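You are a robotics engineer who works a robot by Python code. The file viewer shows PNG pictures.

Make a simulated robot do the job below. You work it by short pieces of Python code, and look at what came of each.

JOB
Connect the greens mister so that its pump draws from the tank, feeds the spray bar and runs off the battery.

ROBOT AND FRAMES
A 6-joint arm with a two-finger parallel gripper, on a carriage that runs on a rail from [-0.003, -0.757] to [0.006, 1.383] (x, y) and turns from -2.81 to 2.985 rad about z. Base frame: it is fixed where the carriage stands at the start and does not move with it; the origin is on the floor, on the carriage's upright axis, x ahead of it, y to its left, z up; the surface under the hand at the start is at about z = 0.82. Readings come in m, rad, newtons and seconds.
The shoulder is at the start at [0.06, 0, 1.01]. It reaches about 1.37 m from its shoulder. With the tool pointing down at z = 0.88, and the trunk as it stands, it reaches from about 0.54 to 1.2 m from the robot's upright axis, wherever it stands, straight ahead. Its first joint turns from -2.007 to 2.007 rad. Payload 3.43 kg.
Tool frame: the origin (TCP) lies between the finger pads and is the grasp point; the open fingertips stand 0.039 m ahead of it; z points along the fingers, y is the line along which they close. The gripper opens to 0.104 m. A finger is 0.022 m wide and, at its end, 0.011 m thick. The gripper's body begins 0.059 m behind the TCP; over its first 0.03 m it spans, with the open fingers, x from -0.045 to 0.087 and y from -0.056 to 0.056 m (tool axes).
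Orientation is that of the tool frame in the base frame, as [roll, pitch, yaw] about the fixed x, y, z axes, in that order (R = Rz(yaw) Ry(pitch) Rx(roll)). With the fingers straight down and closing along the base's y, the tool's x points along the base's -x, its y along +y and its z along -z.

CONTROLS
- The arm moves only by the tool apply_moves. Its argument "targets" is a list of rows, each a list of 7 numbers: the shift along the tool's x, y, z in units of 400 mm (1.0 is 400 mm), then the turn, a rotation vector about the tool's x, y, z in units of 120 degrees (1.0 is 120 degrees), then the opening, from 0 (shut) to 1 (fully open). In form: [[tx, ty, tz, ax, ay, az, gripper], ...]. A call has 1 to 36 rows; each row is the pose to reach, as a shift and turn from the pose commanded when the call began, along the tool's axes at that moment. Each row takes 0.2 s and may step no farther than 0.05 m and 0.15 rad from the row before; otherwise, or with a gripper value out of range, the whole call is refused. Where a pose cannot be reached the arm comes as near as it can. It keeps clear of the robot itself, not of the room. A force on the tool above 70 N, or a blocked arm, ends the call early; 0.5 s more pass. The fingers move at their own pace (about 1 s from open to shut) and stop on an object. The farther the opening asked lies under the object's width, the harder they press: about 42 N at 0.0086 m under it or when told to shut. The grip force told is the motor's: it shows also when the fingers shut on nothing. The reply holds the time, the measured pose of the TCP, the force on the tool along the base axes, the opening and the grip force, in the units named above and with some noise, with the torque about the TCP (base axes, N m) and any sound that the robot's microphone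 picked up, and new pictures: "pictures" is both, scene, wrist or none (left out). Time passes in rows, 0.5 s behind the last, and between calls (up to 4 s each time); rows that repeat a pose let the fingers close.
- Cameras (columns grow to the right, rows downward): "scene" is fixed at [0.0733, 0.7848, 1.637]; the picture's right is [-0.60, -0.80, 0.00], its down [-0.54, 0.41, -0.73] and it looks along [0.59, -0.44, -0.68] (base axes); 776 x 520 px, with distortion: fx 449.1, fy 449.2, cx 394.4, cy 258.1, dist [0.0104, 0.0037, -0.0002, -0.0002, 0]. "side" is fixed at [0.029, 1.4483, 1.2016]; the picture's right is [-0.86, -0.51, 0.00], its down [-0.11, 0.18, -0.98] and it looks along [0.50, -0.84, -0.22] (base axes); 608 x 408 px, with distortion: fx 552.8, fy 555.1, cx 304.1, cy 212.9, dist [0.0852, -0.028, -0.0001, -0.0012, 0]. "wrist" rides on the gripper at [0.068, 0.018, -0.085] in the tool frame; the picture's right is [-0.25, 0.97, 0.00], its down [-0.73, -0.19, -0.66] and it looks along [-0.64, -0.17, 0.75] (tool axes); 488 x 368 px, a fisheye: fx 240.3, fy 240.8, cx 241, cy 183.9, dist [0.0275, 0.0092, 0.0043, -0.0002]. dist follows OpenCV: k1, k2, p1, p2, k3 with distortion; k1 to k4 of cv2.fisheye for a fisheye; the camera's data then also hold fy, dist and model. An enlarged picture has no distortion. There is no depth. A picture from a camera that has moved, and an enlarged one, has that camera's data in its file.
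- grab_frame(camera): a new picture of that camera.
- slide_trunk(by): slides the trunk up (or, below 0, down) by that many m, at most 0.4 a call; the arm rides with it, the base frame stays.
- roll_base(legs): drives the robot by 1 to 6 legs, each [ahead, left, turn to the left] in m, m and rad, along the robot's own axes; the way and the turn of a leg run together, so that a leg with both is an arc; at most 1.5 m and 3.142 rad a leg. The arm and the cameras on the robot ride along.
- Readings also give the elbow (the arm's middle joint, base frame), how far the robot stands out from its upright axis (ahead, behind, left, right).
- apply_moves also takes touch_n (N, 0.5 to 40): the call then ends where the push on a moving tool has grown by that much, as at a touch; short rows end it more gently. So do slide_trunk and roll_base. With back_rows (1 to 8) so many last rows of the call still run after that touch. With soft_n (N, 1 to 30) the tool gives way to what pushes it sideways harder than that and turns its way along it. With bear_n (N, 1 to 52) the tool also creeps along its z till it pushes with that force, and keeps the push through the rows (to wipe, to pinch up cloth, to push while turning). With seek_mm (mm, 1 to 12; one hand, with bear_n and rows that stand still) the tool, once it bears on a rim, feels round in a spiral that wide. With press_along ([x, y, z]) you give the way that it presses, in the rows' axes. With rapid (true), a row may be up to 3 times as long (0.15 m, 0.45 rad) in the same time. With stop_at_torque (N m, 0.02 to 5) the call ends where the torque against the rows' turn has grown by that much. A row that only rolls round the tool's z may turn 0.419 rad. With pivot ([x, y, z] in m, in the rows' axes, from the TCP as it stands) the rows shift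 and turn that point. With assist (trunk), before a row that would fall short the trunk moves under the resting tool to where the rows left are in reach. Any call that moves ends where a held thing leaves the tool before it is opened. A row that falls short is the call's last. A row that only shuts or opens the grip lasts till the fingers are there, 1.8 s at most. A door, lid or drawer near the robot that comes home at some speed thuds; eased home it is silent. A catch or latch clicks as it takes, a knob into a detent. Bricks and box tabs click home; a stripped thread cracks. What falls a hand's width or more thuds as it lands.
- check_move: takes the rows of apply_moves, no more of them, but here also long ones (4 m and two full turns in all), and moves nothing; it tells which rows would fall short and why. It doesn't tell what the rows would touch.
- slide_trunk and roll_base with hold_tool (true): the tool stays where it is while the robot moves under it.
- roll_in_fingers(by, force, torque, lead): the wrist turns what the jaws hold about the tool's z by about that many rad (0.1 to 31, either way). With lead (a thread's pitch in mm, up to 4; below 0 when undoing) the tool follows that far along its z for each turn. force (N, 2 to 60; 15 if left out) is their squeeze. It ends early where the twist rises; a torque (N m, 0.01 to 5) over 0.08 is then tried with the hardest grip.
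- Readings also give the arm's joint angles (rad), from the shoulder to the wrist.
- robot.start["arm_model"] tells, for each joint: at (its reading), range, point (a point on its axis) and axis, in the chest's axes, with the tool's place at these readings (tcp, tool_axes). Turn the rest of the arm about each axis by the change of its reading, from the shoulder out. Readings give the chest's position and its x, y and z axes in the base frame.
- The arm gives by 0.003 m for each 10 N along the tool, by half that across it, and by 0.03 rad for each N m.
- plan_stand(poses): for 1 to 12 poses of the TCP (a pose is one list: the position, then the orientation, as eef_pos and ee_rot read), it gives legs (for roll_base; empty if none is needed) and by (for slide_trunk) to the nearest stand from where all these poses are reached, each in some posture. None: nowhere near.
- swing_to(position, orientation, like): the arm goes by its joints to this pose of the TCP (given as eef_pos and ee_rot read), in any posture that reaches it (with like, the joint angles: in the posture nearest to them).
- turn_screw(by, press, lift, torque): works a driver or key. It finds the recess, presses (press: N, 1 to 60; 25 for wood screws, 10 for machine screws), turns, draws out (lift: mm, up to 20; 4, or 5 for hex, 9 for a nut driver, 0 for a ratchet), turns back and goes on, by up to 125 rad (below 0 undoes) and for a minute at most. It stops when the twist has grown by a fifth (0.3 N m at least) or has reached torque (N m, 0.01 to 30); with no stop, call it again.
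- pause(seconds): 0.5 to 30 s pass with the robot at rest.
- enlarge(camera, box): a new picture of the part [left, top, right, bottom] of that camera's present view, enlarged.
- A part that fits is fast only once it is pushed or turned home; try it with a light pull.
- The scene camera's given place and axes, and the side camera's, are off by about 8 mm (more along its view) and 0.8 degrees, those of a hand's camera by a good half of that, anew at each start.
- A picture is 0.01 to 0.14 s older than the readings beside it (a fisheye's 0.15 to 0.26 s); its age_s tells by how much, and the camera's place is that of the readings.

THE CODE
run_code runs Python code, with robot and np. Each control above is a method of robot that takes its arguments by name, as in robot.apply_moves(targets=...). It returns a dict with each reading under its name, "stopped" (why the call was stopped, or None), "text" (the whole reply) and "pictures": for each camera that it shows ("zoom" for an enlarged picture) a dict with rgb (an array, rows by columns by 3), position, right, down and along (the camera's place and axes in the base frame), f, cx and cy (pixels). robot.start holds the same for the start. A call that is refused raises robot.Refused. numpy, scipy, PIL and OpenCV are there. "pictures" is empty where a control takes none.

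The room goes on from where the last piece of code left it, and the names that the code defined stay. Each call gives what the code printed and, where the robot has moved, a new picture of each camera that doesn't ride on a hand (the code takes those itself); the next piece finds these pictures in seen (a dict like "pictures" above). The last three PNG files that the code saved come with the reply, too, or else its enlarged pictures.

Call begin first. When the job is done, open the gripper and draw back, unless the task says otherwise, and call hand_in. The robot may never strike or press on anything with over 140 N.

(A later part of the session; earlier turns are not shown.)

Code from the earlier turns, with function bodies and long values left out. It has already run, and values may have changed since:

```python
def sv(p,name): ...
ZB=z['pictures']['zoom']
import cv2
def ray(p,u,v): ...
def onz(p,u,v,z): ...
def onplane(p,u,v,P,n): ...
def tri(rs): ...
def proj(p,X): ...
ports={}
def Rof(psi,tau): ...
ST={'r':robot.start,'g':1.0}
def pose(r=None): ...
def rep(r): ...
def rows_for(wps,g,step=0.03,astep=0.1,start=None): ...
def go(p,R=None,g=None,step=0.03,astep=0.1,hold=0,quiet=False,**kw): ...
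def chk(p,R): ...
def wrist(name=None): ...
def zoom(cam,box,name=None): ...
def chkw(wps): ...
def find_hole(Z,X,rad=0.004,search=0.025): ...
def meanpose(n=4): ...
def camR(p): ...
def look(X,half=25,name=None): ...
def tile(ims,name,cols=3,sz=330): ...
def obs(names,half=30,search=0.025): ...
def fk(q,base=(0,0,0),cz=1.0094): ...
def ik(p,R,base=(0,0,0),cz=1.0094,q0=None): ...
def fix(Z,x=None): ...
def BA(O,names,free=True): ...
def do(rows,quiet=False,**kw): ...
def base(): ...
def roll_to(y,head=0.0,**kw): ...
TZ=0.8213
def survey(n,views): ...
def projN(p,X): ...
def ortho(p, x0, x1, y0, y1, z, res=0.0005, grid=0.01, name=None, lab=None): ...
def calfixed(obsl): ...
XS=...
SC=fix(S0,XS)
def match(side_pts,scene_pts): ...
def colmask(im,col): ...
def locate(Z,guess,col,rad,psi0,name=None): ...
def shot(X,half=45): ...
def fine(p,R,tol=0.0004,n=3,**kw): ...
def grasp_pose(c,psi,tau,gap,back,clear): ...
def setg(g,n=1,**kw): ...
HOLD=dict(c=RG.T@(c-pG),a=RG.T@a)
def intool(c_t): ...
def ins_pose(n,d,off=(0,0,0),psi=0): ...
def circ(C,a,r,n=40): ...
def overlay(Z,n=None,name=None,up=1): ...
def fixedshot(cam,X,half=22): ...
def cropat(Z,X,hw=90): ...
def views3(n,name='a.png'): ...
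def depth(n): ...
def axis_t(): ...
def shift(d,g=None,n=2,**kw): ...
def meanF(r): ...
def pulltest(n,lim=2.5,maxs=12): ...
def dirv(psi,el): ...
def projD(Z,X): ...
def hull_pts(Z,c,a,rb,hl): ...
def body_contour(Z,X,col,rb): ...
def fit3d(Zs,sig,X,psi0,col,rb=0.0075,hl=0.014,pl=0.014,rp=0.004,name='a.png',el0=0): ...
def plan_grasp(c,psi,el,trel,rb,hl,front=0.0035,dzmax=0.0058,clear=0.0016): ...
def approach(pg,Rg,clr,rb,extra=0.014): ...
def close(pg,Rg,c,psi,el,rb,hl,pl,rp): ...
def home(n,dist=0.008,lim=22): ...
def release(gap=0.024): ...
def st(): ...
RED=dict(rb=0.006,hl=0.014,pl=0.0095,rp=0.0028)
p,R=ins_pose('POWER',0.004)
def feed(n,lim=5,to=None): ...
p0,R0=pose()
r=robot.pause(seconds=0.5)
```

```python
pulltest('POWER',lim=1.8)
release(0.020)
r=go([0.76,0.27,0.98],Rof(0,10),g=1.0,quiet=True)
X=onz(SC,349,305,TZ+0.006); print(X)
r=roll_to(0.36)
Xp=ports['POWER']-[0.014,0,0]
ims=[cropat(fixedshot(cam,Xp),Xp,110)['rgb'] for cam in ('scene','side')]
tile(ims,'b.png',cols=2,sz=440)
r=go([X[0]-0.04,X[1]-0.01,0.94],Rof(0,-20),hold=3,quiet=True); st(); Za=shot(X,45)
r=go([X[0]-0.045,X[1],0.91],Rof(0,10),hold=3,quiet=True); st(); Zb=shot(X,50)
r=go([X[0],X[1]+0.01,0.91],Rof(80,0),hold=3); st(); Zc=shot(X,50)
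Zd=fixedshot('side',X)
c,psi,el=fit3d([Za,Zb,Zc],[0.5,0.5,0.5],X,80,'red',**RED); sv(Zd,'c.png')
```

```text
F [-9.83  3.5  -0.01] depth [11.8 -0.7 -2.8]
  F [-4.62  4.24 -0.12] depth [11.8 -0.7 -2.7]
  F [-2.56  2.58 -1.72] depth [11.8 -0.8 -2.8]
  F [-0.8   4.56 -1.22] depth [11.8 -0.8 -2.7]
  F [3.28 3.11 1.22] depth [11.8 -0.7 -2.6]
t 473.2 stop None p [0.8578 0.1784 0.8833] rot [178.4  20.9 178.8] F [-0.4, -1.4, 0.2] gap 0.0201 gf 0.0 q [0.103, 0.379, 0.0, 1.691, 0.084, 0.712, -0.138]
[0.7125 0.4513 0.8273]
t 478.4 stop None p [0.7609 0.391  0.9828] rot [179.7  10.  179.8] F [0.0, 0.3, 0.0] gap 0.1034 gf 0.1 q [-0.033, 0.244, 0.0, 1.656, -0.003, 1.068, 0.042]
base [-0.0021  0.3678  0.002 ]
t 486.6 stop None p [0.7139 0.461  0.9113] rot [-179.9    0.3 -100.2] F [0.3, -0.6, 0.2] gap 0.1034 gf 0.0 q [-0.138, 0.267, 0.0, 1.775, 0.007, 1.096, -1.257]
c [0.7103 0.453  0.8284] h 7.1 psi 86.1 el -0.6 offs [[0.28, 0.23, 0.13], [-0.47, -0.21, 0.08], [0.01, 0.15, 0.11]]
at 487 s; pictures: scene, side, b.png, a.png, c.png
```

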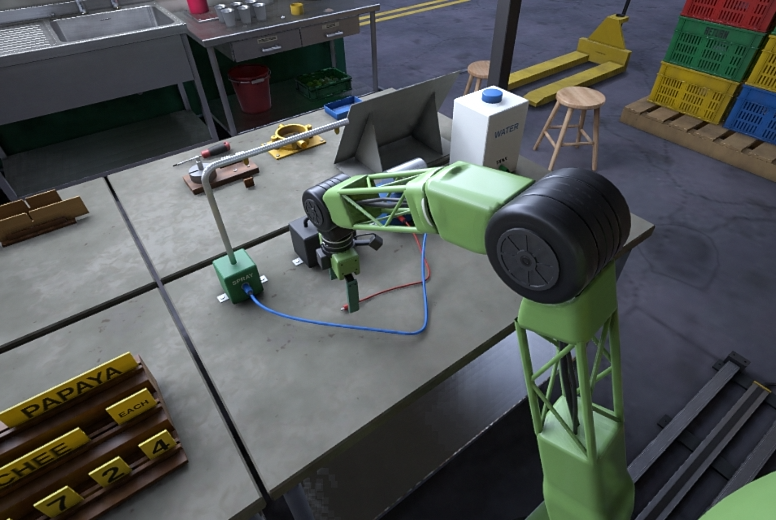

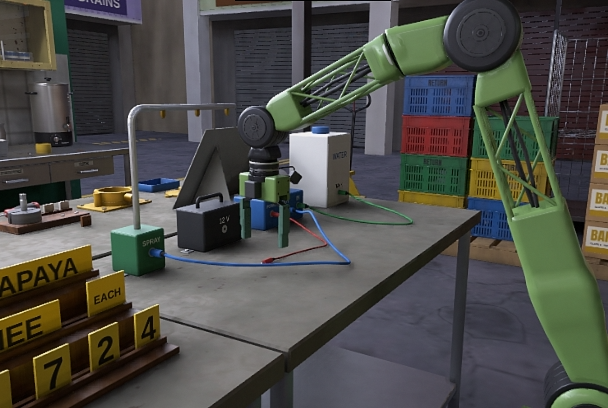

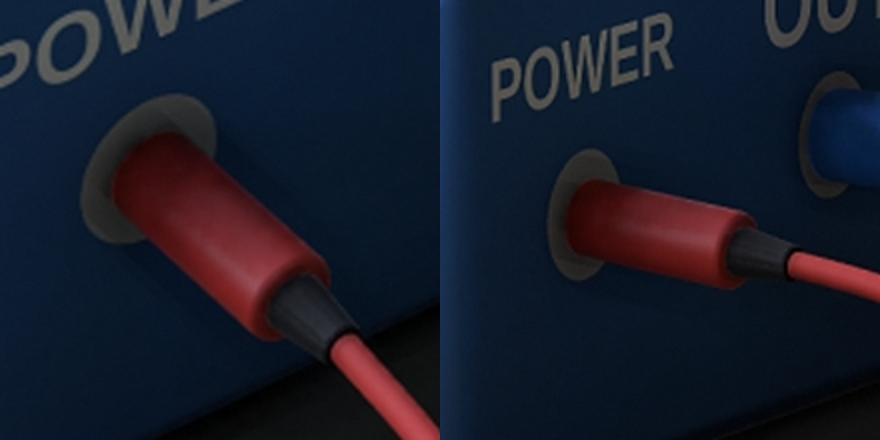

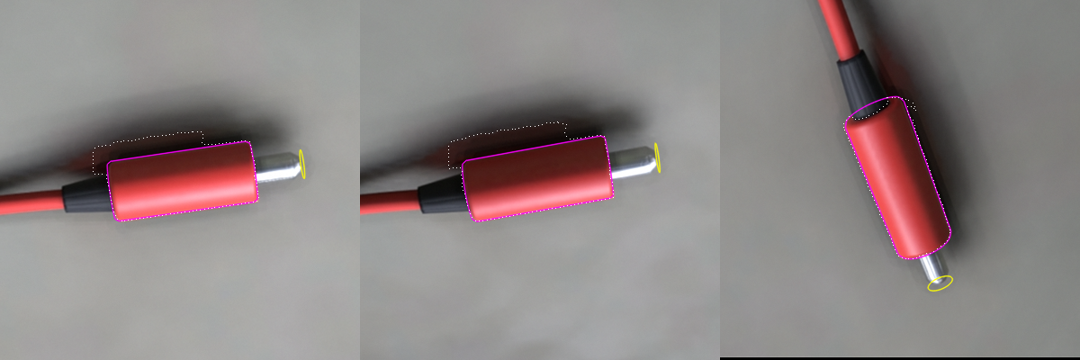

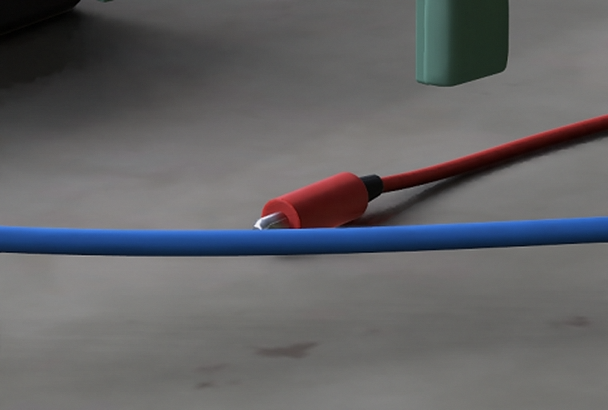

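```python
ZBf=fix(ZB,XS); print('battery top',onplane(ZBf,447,193,ports['12V'],np.array([1.,0,0])),'handle',onplane(ZBf,520,62,ports['12V']+[0.04,0,0],np.array([1.,0,0])))
pg,Rg,clr=plan_grasp(c,psi,el,16,0.006,0.014,front=0.0045,clear=0.0007)
approach(pg,Rg,clr,0.006,extra=0.012)
ims=[shot(c,50)['rgb'],cropat(fixedshot('side',c),c,150)['rgb']]
close(pg,Rg,c,psi,el,0.006,0.014,0.0095,0.0028)
ims+=[overlay(shot(intool(HOLD['c']),50)),overlay(cropat(fixedshot('side',c),c,150),up=2)]
tile(ims,'a.png',cols=2,sz=480)
```

```text
battery top [0.8798 0.4652 0.9252] handle [0.9198 0.3904 0.9587]
dz 3.4 clear 0.8 [0.7098 0.4463 0.8448] (array([-0.03,  0.3 ,  0.  ,  1.9 ,  0.33,  0.94, -1.67]), 0.0)
fine err mm [-0.9  0.3 -0.6] deg [0.37 0.06 0.  ] F [0.2, 0.2, -0.7]
t 492.1 stop None p [0.7096 0.4473 0.8492] rot [179.9  15.  -93.7] F [0.2, 0.7, 0.2] gap 0.0239 gf 0.0 q [-0.035, 0.295, 0.0, 1.899, 0.323, 0.944, -1.655]
err [-0.2  1.   4.4]
t 494.3 stop stopped in row 5: the force on the tool changed by as much as was asked; the commanded pose now lies on the row's line, as far along as the tool got p [0.7109 0.4464 0.8464] rot [-179.7   15.4  -93.7] F [0.1, -0.5, 0.3] gap 0.0181 gf 0.2 q [-0.031, 0.295, 0.0, 1.906, 0.333, 0.935, -1.669]
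err [1.1 0.1 1.6]
t 495.5 stop None p [0.7111 0.4455 0.8451] rot [-179.7   15.4  -93.7] F [0.8, -0.1, 0.6] gap 0.012 gf 41.7 q [-0.031, 0.297, 0.0, 1.904, 0.333, 0.935, -1.669]
[-0.0028  0.0014  0.0181] [-0.9612 -0.001   0.276 ]
at 496 s; pictures: scene, side, a.png
```

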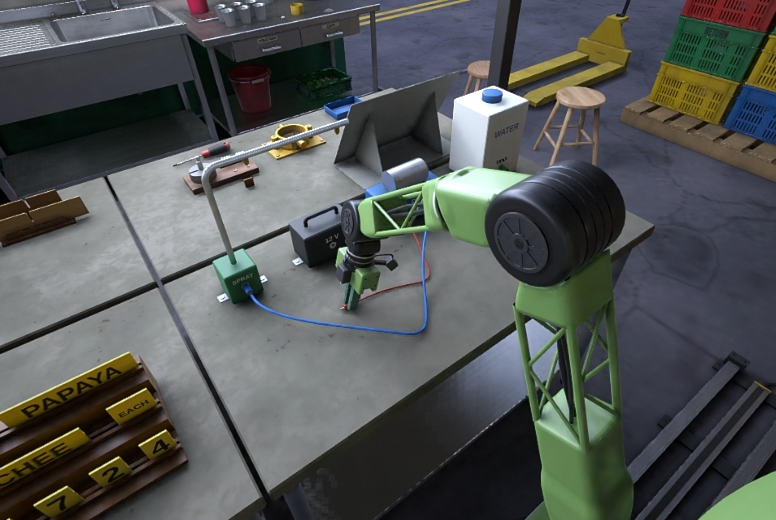

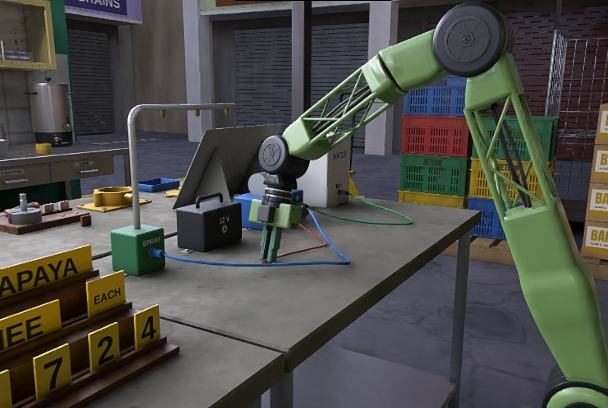

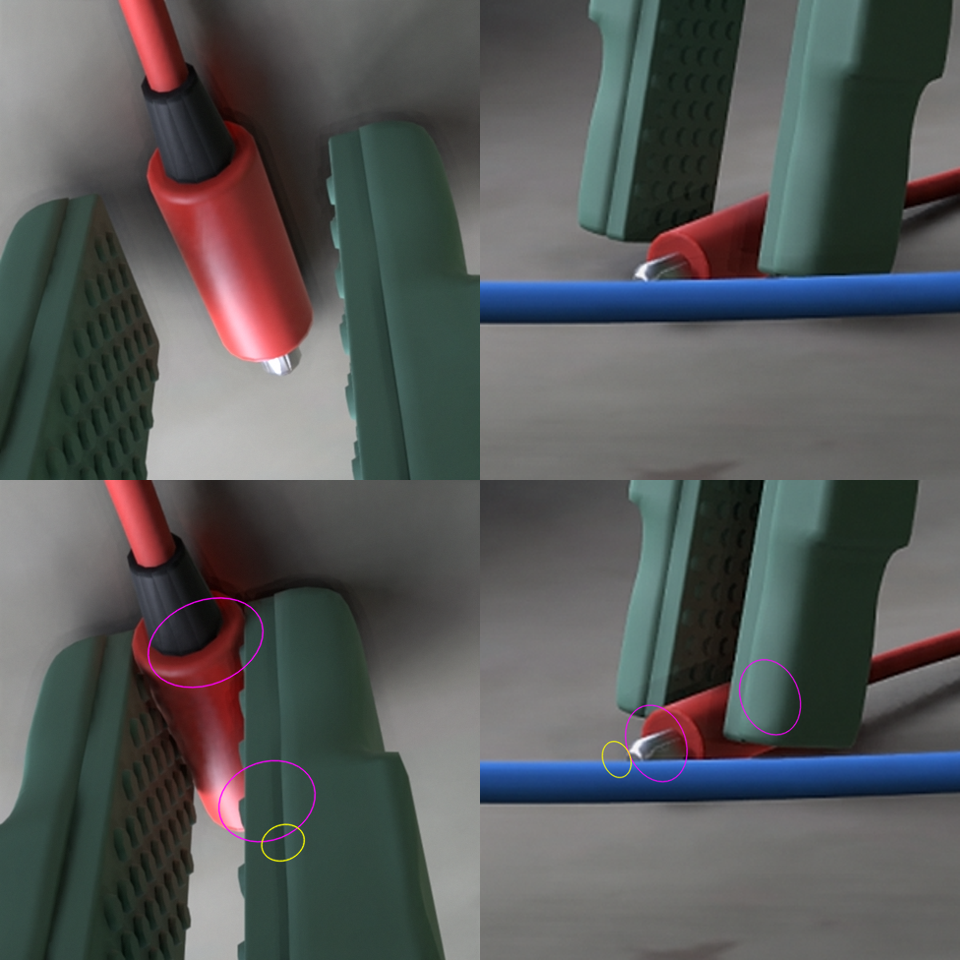

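```python
pG,RG=pose()
r=go(pG+[0.005,-0.005,0.035],RG,step=0.008,quiet=True)
p,R=ins_pose('12V',0.05); r=go(p+[0,0.005,0.003],R,step=0.01,astep=0.06)
p,R=ins_pose('12V',0.02); r=go(p,R,step=0.008,hold=1,quiet=True)
p,R=ins_pose('12V',0.004); r=go(p,R,step=0.005,touch_n=4,hold=1); fine(p,R,n=1); print(depth('12V'))
views3('12V')
```

```text
t 502.5 stop None p [0.7985 0.3963 0.8851] rot [-179.8   16.   179.9] F [-0.9, 0.8, -0.8] gap 0.012 gf 41.6 q [-0.042, 0.314, 0.0, 1.78, -0.023, 0.77, 0.061]
t 505.2 stop None p [0.8457 0.3891 0.8845] rot [-179.8   15.8 -180. ] F [1.1, -0.4, -0.1] gap 0.012 gf 41.6 q [-0.03, 0.377, 0.0, 1.681, -0.017, 0.81, 0.044]
fine err mm [ 1.2 -0.7 -0.3] deg [ 0.2   0.04 -0.03] F [-0.1, 0.3, -0.4]
[-2.8 -0.7 -0.3]
at 506 s; pictures: scene, side, a.png
```

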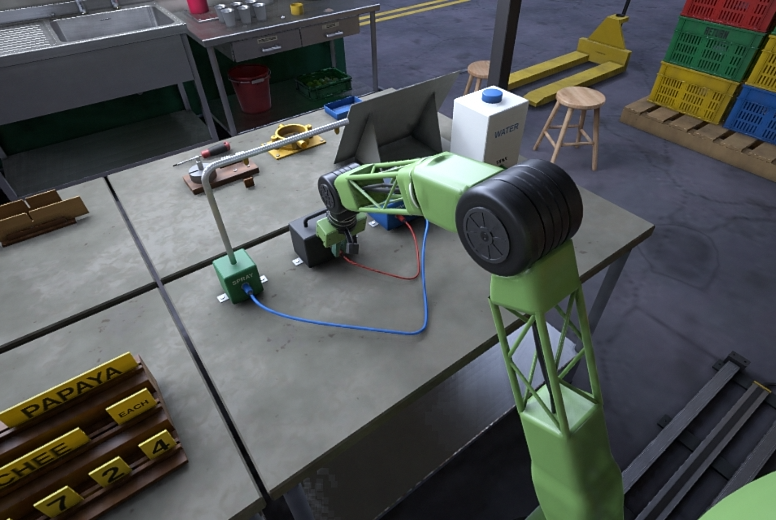

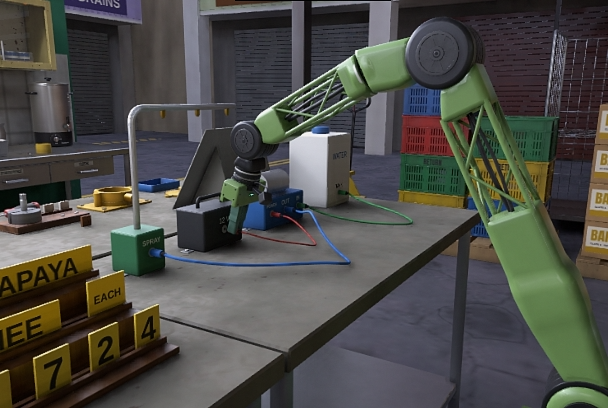

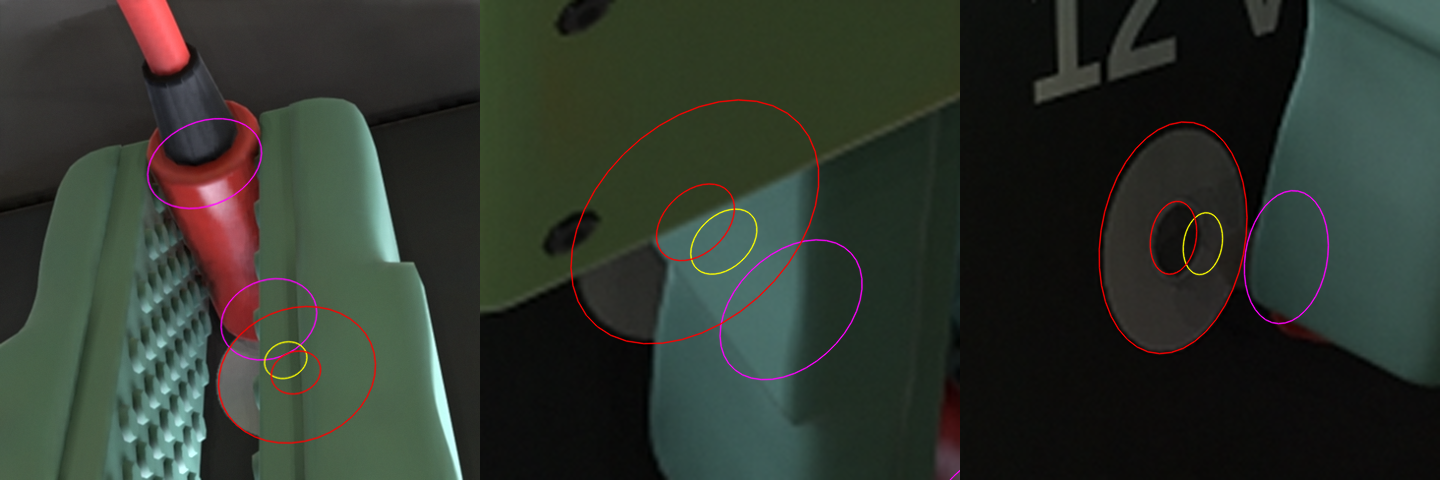

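```python
def bright(n,name='a.png'):
    X=intool(HOLD['tip']); acc=[]
    for i in range(4):
        Q=cropat(fixedshot('side',X),X,60); acc.append(np.asarray(Q['rgb']).astype(float))
    im=np.mean(acc,0); im=255*(np.clip(im/np.percentile(im,99),0,1))**0.55; Q['rgb']=im
    raw=cv2.resize(im.astype(np.uint8),None,fx=5,fy=5,interpolation=cv2.INTER_CUBIC)
    tile([raw,overlay(Q,n,up=5)],name,cols=2,sz=600)
bright('12V')
```

```text
at 506 s; pictures: a.png
```

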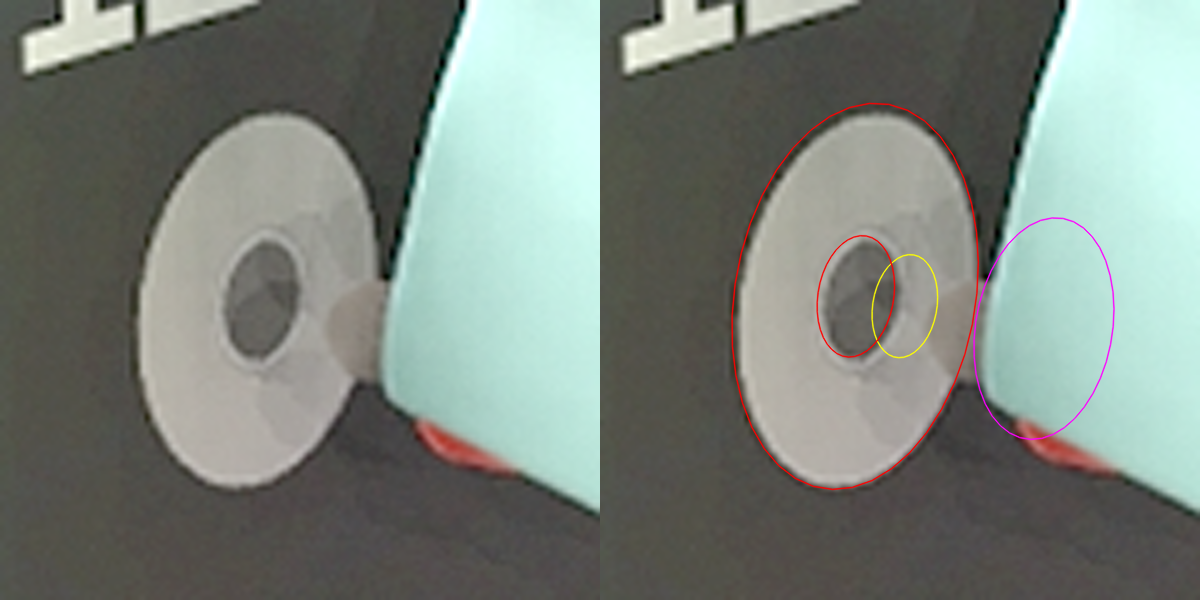

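```python
p,R=pose()
HOLD['c']=HOLD['c']+R.T@np.array([-0.002,0,-0.0008]); HOLD['tip']=HOLD['c']+HOLD['a']*0.0235
r=shift([0.001,0.0005,0.0011]); print(depth('12V'))
r=feed('12V'); views3('12V')
```

```text
[-4.8  1.1  0. ]
t 508.4 stop stopped in row 9: the force on the tool changed by as much as was asked; the commanded pose now lies on the row's line, as far along as the tool got p [0.8508 0.3891 0.8846] rot [179.8  16.  179.8] F [-0.6, -1.6, -0.5] gap 0.012 gf 41.8 q [-0.028, 0.382, 0.0, 1.669, -0.009, 0.81, 0.04]
after feed [ 0.1 -1.2 -0.6]
['heard: snap']
t 523.8 stop stopped in row 10: it sank and bears again, or is held from two sides; the commanded pose is now the measured one p [0.8618 0.3872 0.8843] rot [175.4  15.3 179.5] F [0.4, -1.7, -0.7] gap 0.012 gf 41.9 q [-0.003, 0.4, 0.0, 1.641, 0.103, 0.836, -0.054]
['the tool went since the first touch: [0.0069, -0.002, 0.0]'] [10.9 -1.3 -1.2]
at 524 s; pictures: scene, side, a.png
```

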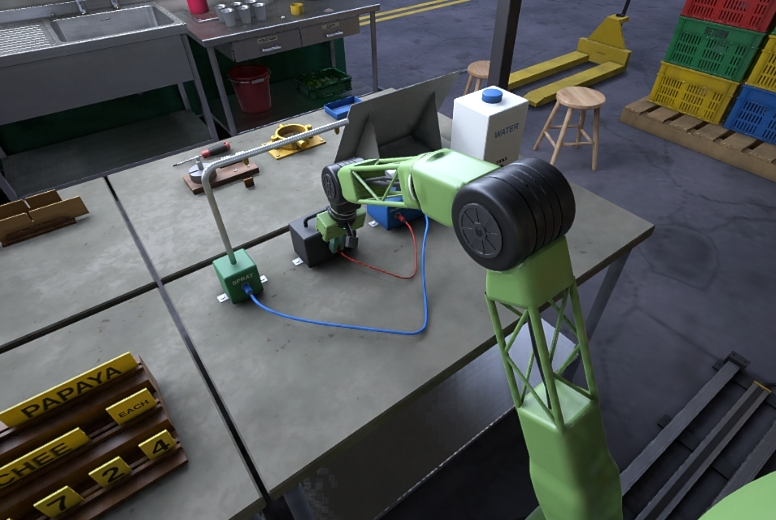

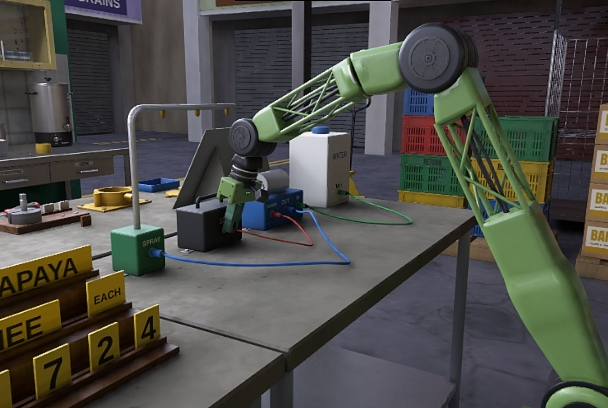

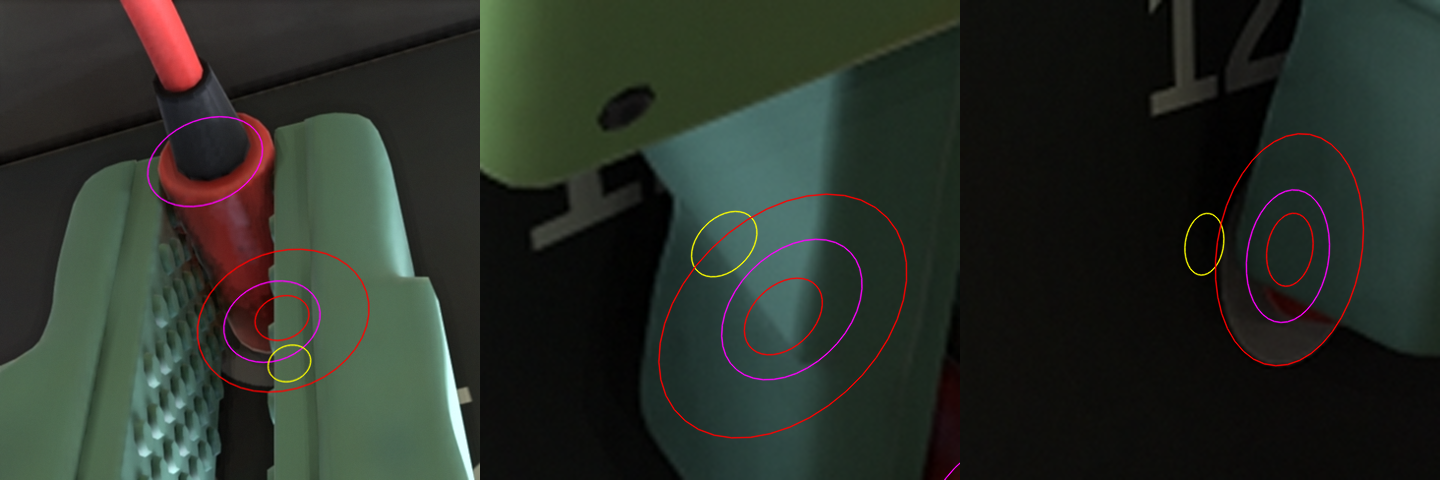

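```python
r=shift([0.0025,0,0],touch_n=12); r=robot.pause(seconds=0.5); ST['r']=r; print(meanF(r),depth('12V'))
pulltest('12V',lim=1.8)
```

```text
[-8.58 -1.65 -0.43] [11.  -0.4 -0.8]
  F [-1.67 -3.16 -0.34] depth [11.  -0.5 -0.8]
  F [-2.43 -3.02 -0.6 ] depth [11.  -0.4 -0.8]
  F [ 3.08 -2.48 -0.21] depth [10.9 -0.5 -0.8]
at 528 s; pictures: scene, side
```

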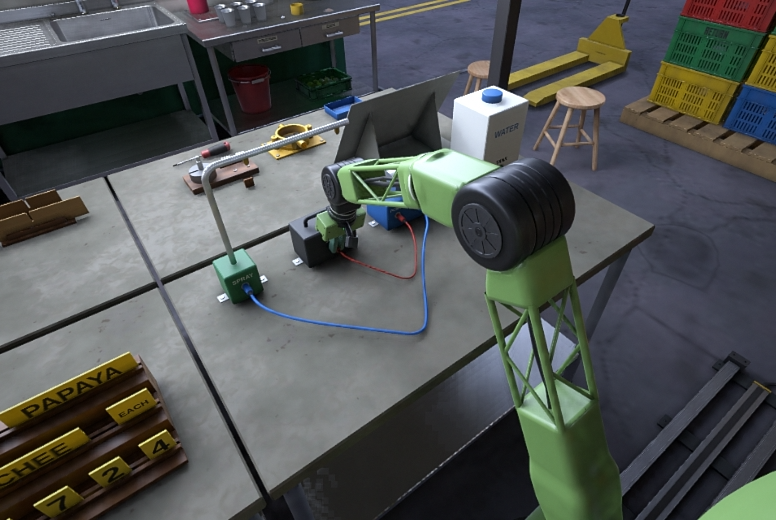

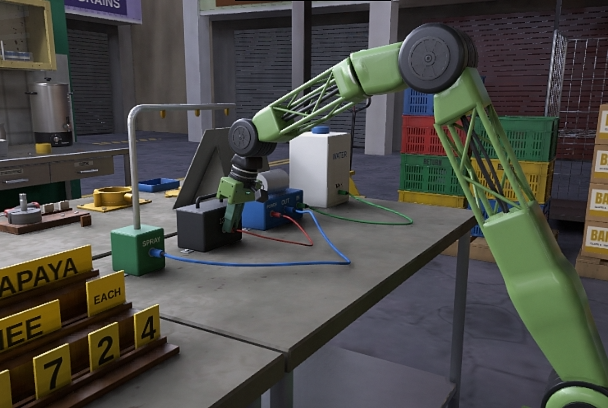

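```python
release(0.021)
r=go([0.68,0.37,1.15],Rof(0,0),g=1.0,quiet=True)
r=roll_to(-0.45)
r=robot.pause(seconds=3); ST['r']=r; print([l for l in r['text'].split('\n') if 'heard' in l]); rep(r)
ims=[]
for cam in ('scene','side'):
    for n in ['TANK','IN','OUT','SPRAY','POWER','12V']:
        X=ports[n]-[0.012,0,0]; im=cropat(fixedshot(cam,X),X,120)['rgb']; ims.append(255*(np.asarray(im)/255.)**0.7)
tile(ims,'a.png',cols=6,sz=260)
z=zoom('scene',[190,80,600,360],'b.png')
```

```text
t 529.2 stop None p [0.8618 0.388  0.8847] rot [175.6  15.4 179.3] F [1.0, -0.4, 0.2] gap 0.0211 gf 0.0 q [-0.003, 0.4, 0.0, 1.641, 0.099, 0.834, -0.052]
t 538.9 stop None p [ 0.6758 -0.4343  1.1489] rot [ 179.9   -0.2 -179.6] F [0.6, 0.1, 0.8] gap 0.1037 gf 0.0 q [-0.003, 0.164, 0.0, 1.4, 0.003, 1.581, 0.0]
base [-0.0031 -0.4394  0.001 ]
[]
t 541.9 stop None p [ 0.6757 -0.4346  1.149 ] rot [ 179.9   -0.2 -179.6] F [0.4, -0.8, 0.3] gap 0.1037 gf 0.0 q [-0.003, 0.164, 0.0, 1.4, 0.003, 1.581, 0.0]
at 542 s; pictures: scene, side, a.png, b.png
```

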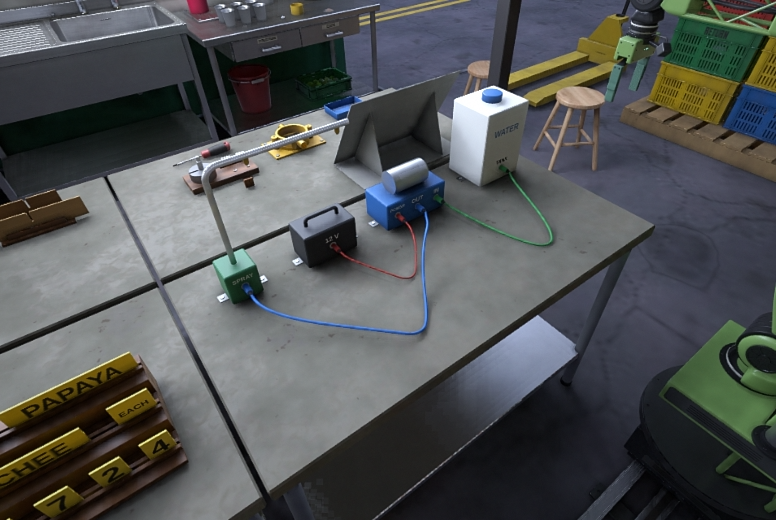

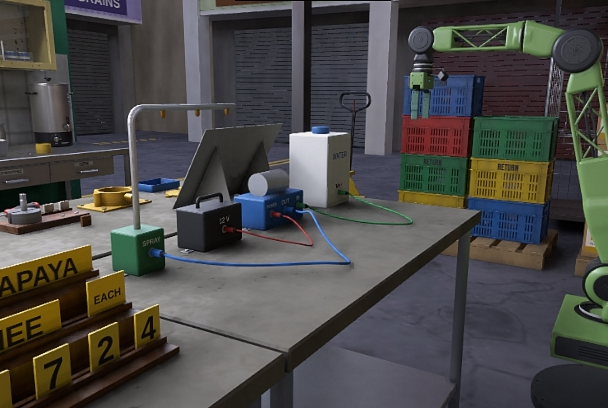

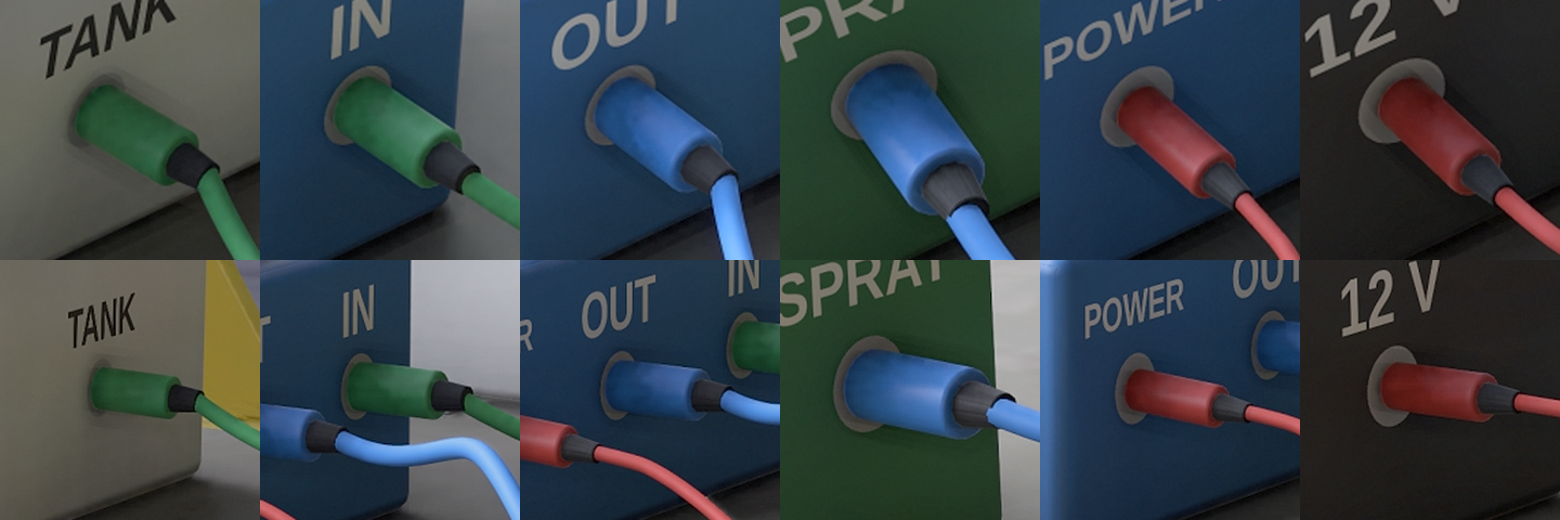

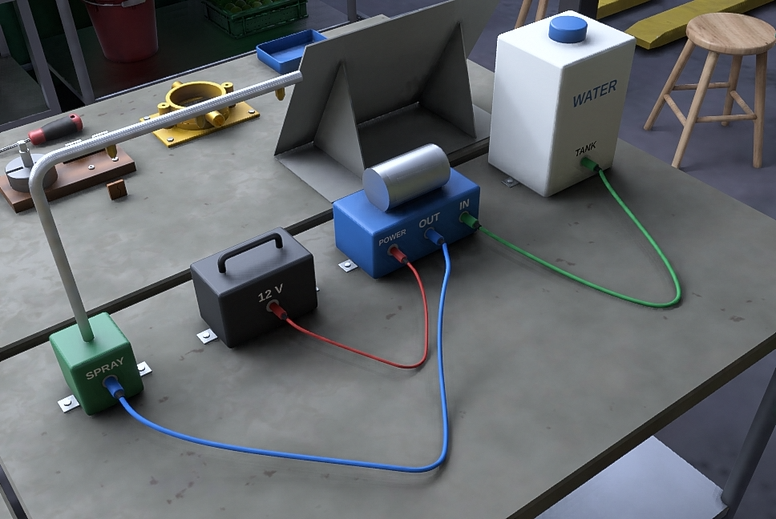

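Request:
hand_in()

```text
Handed in.
```

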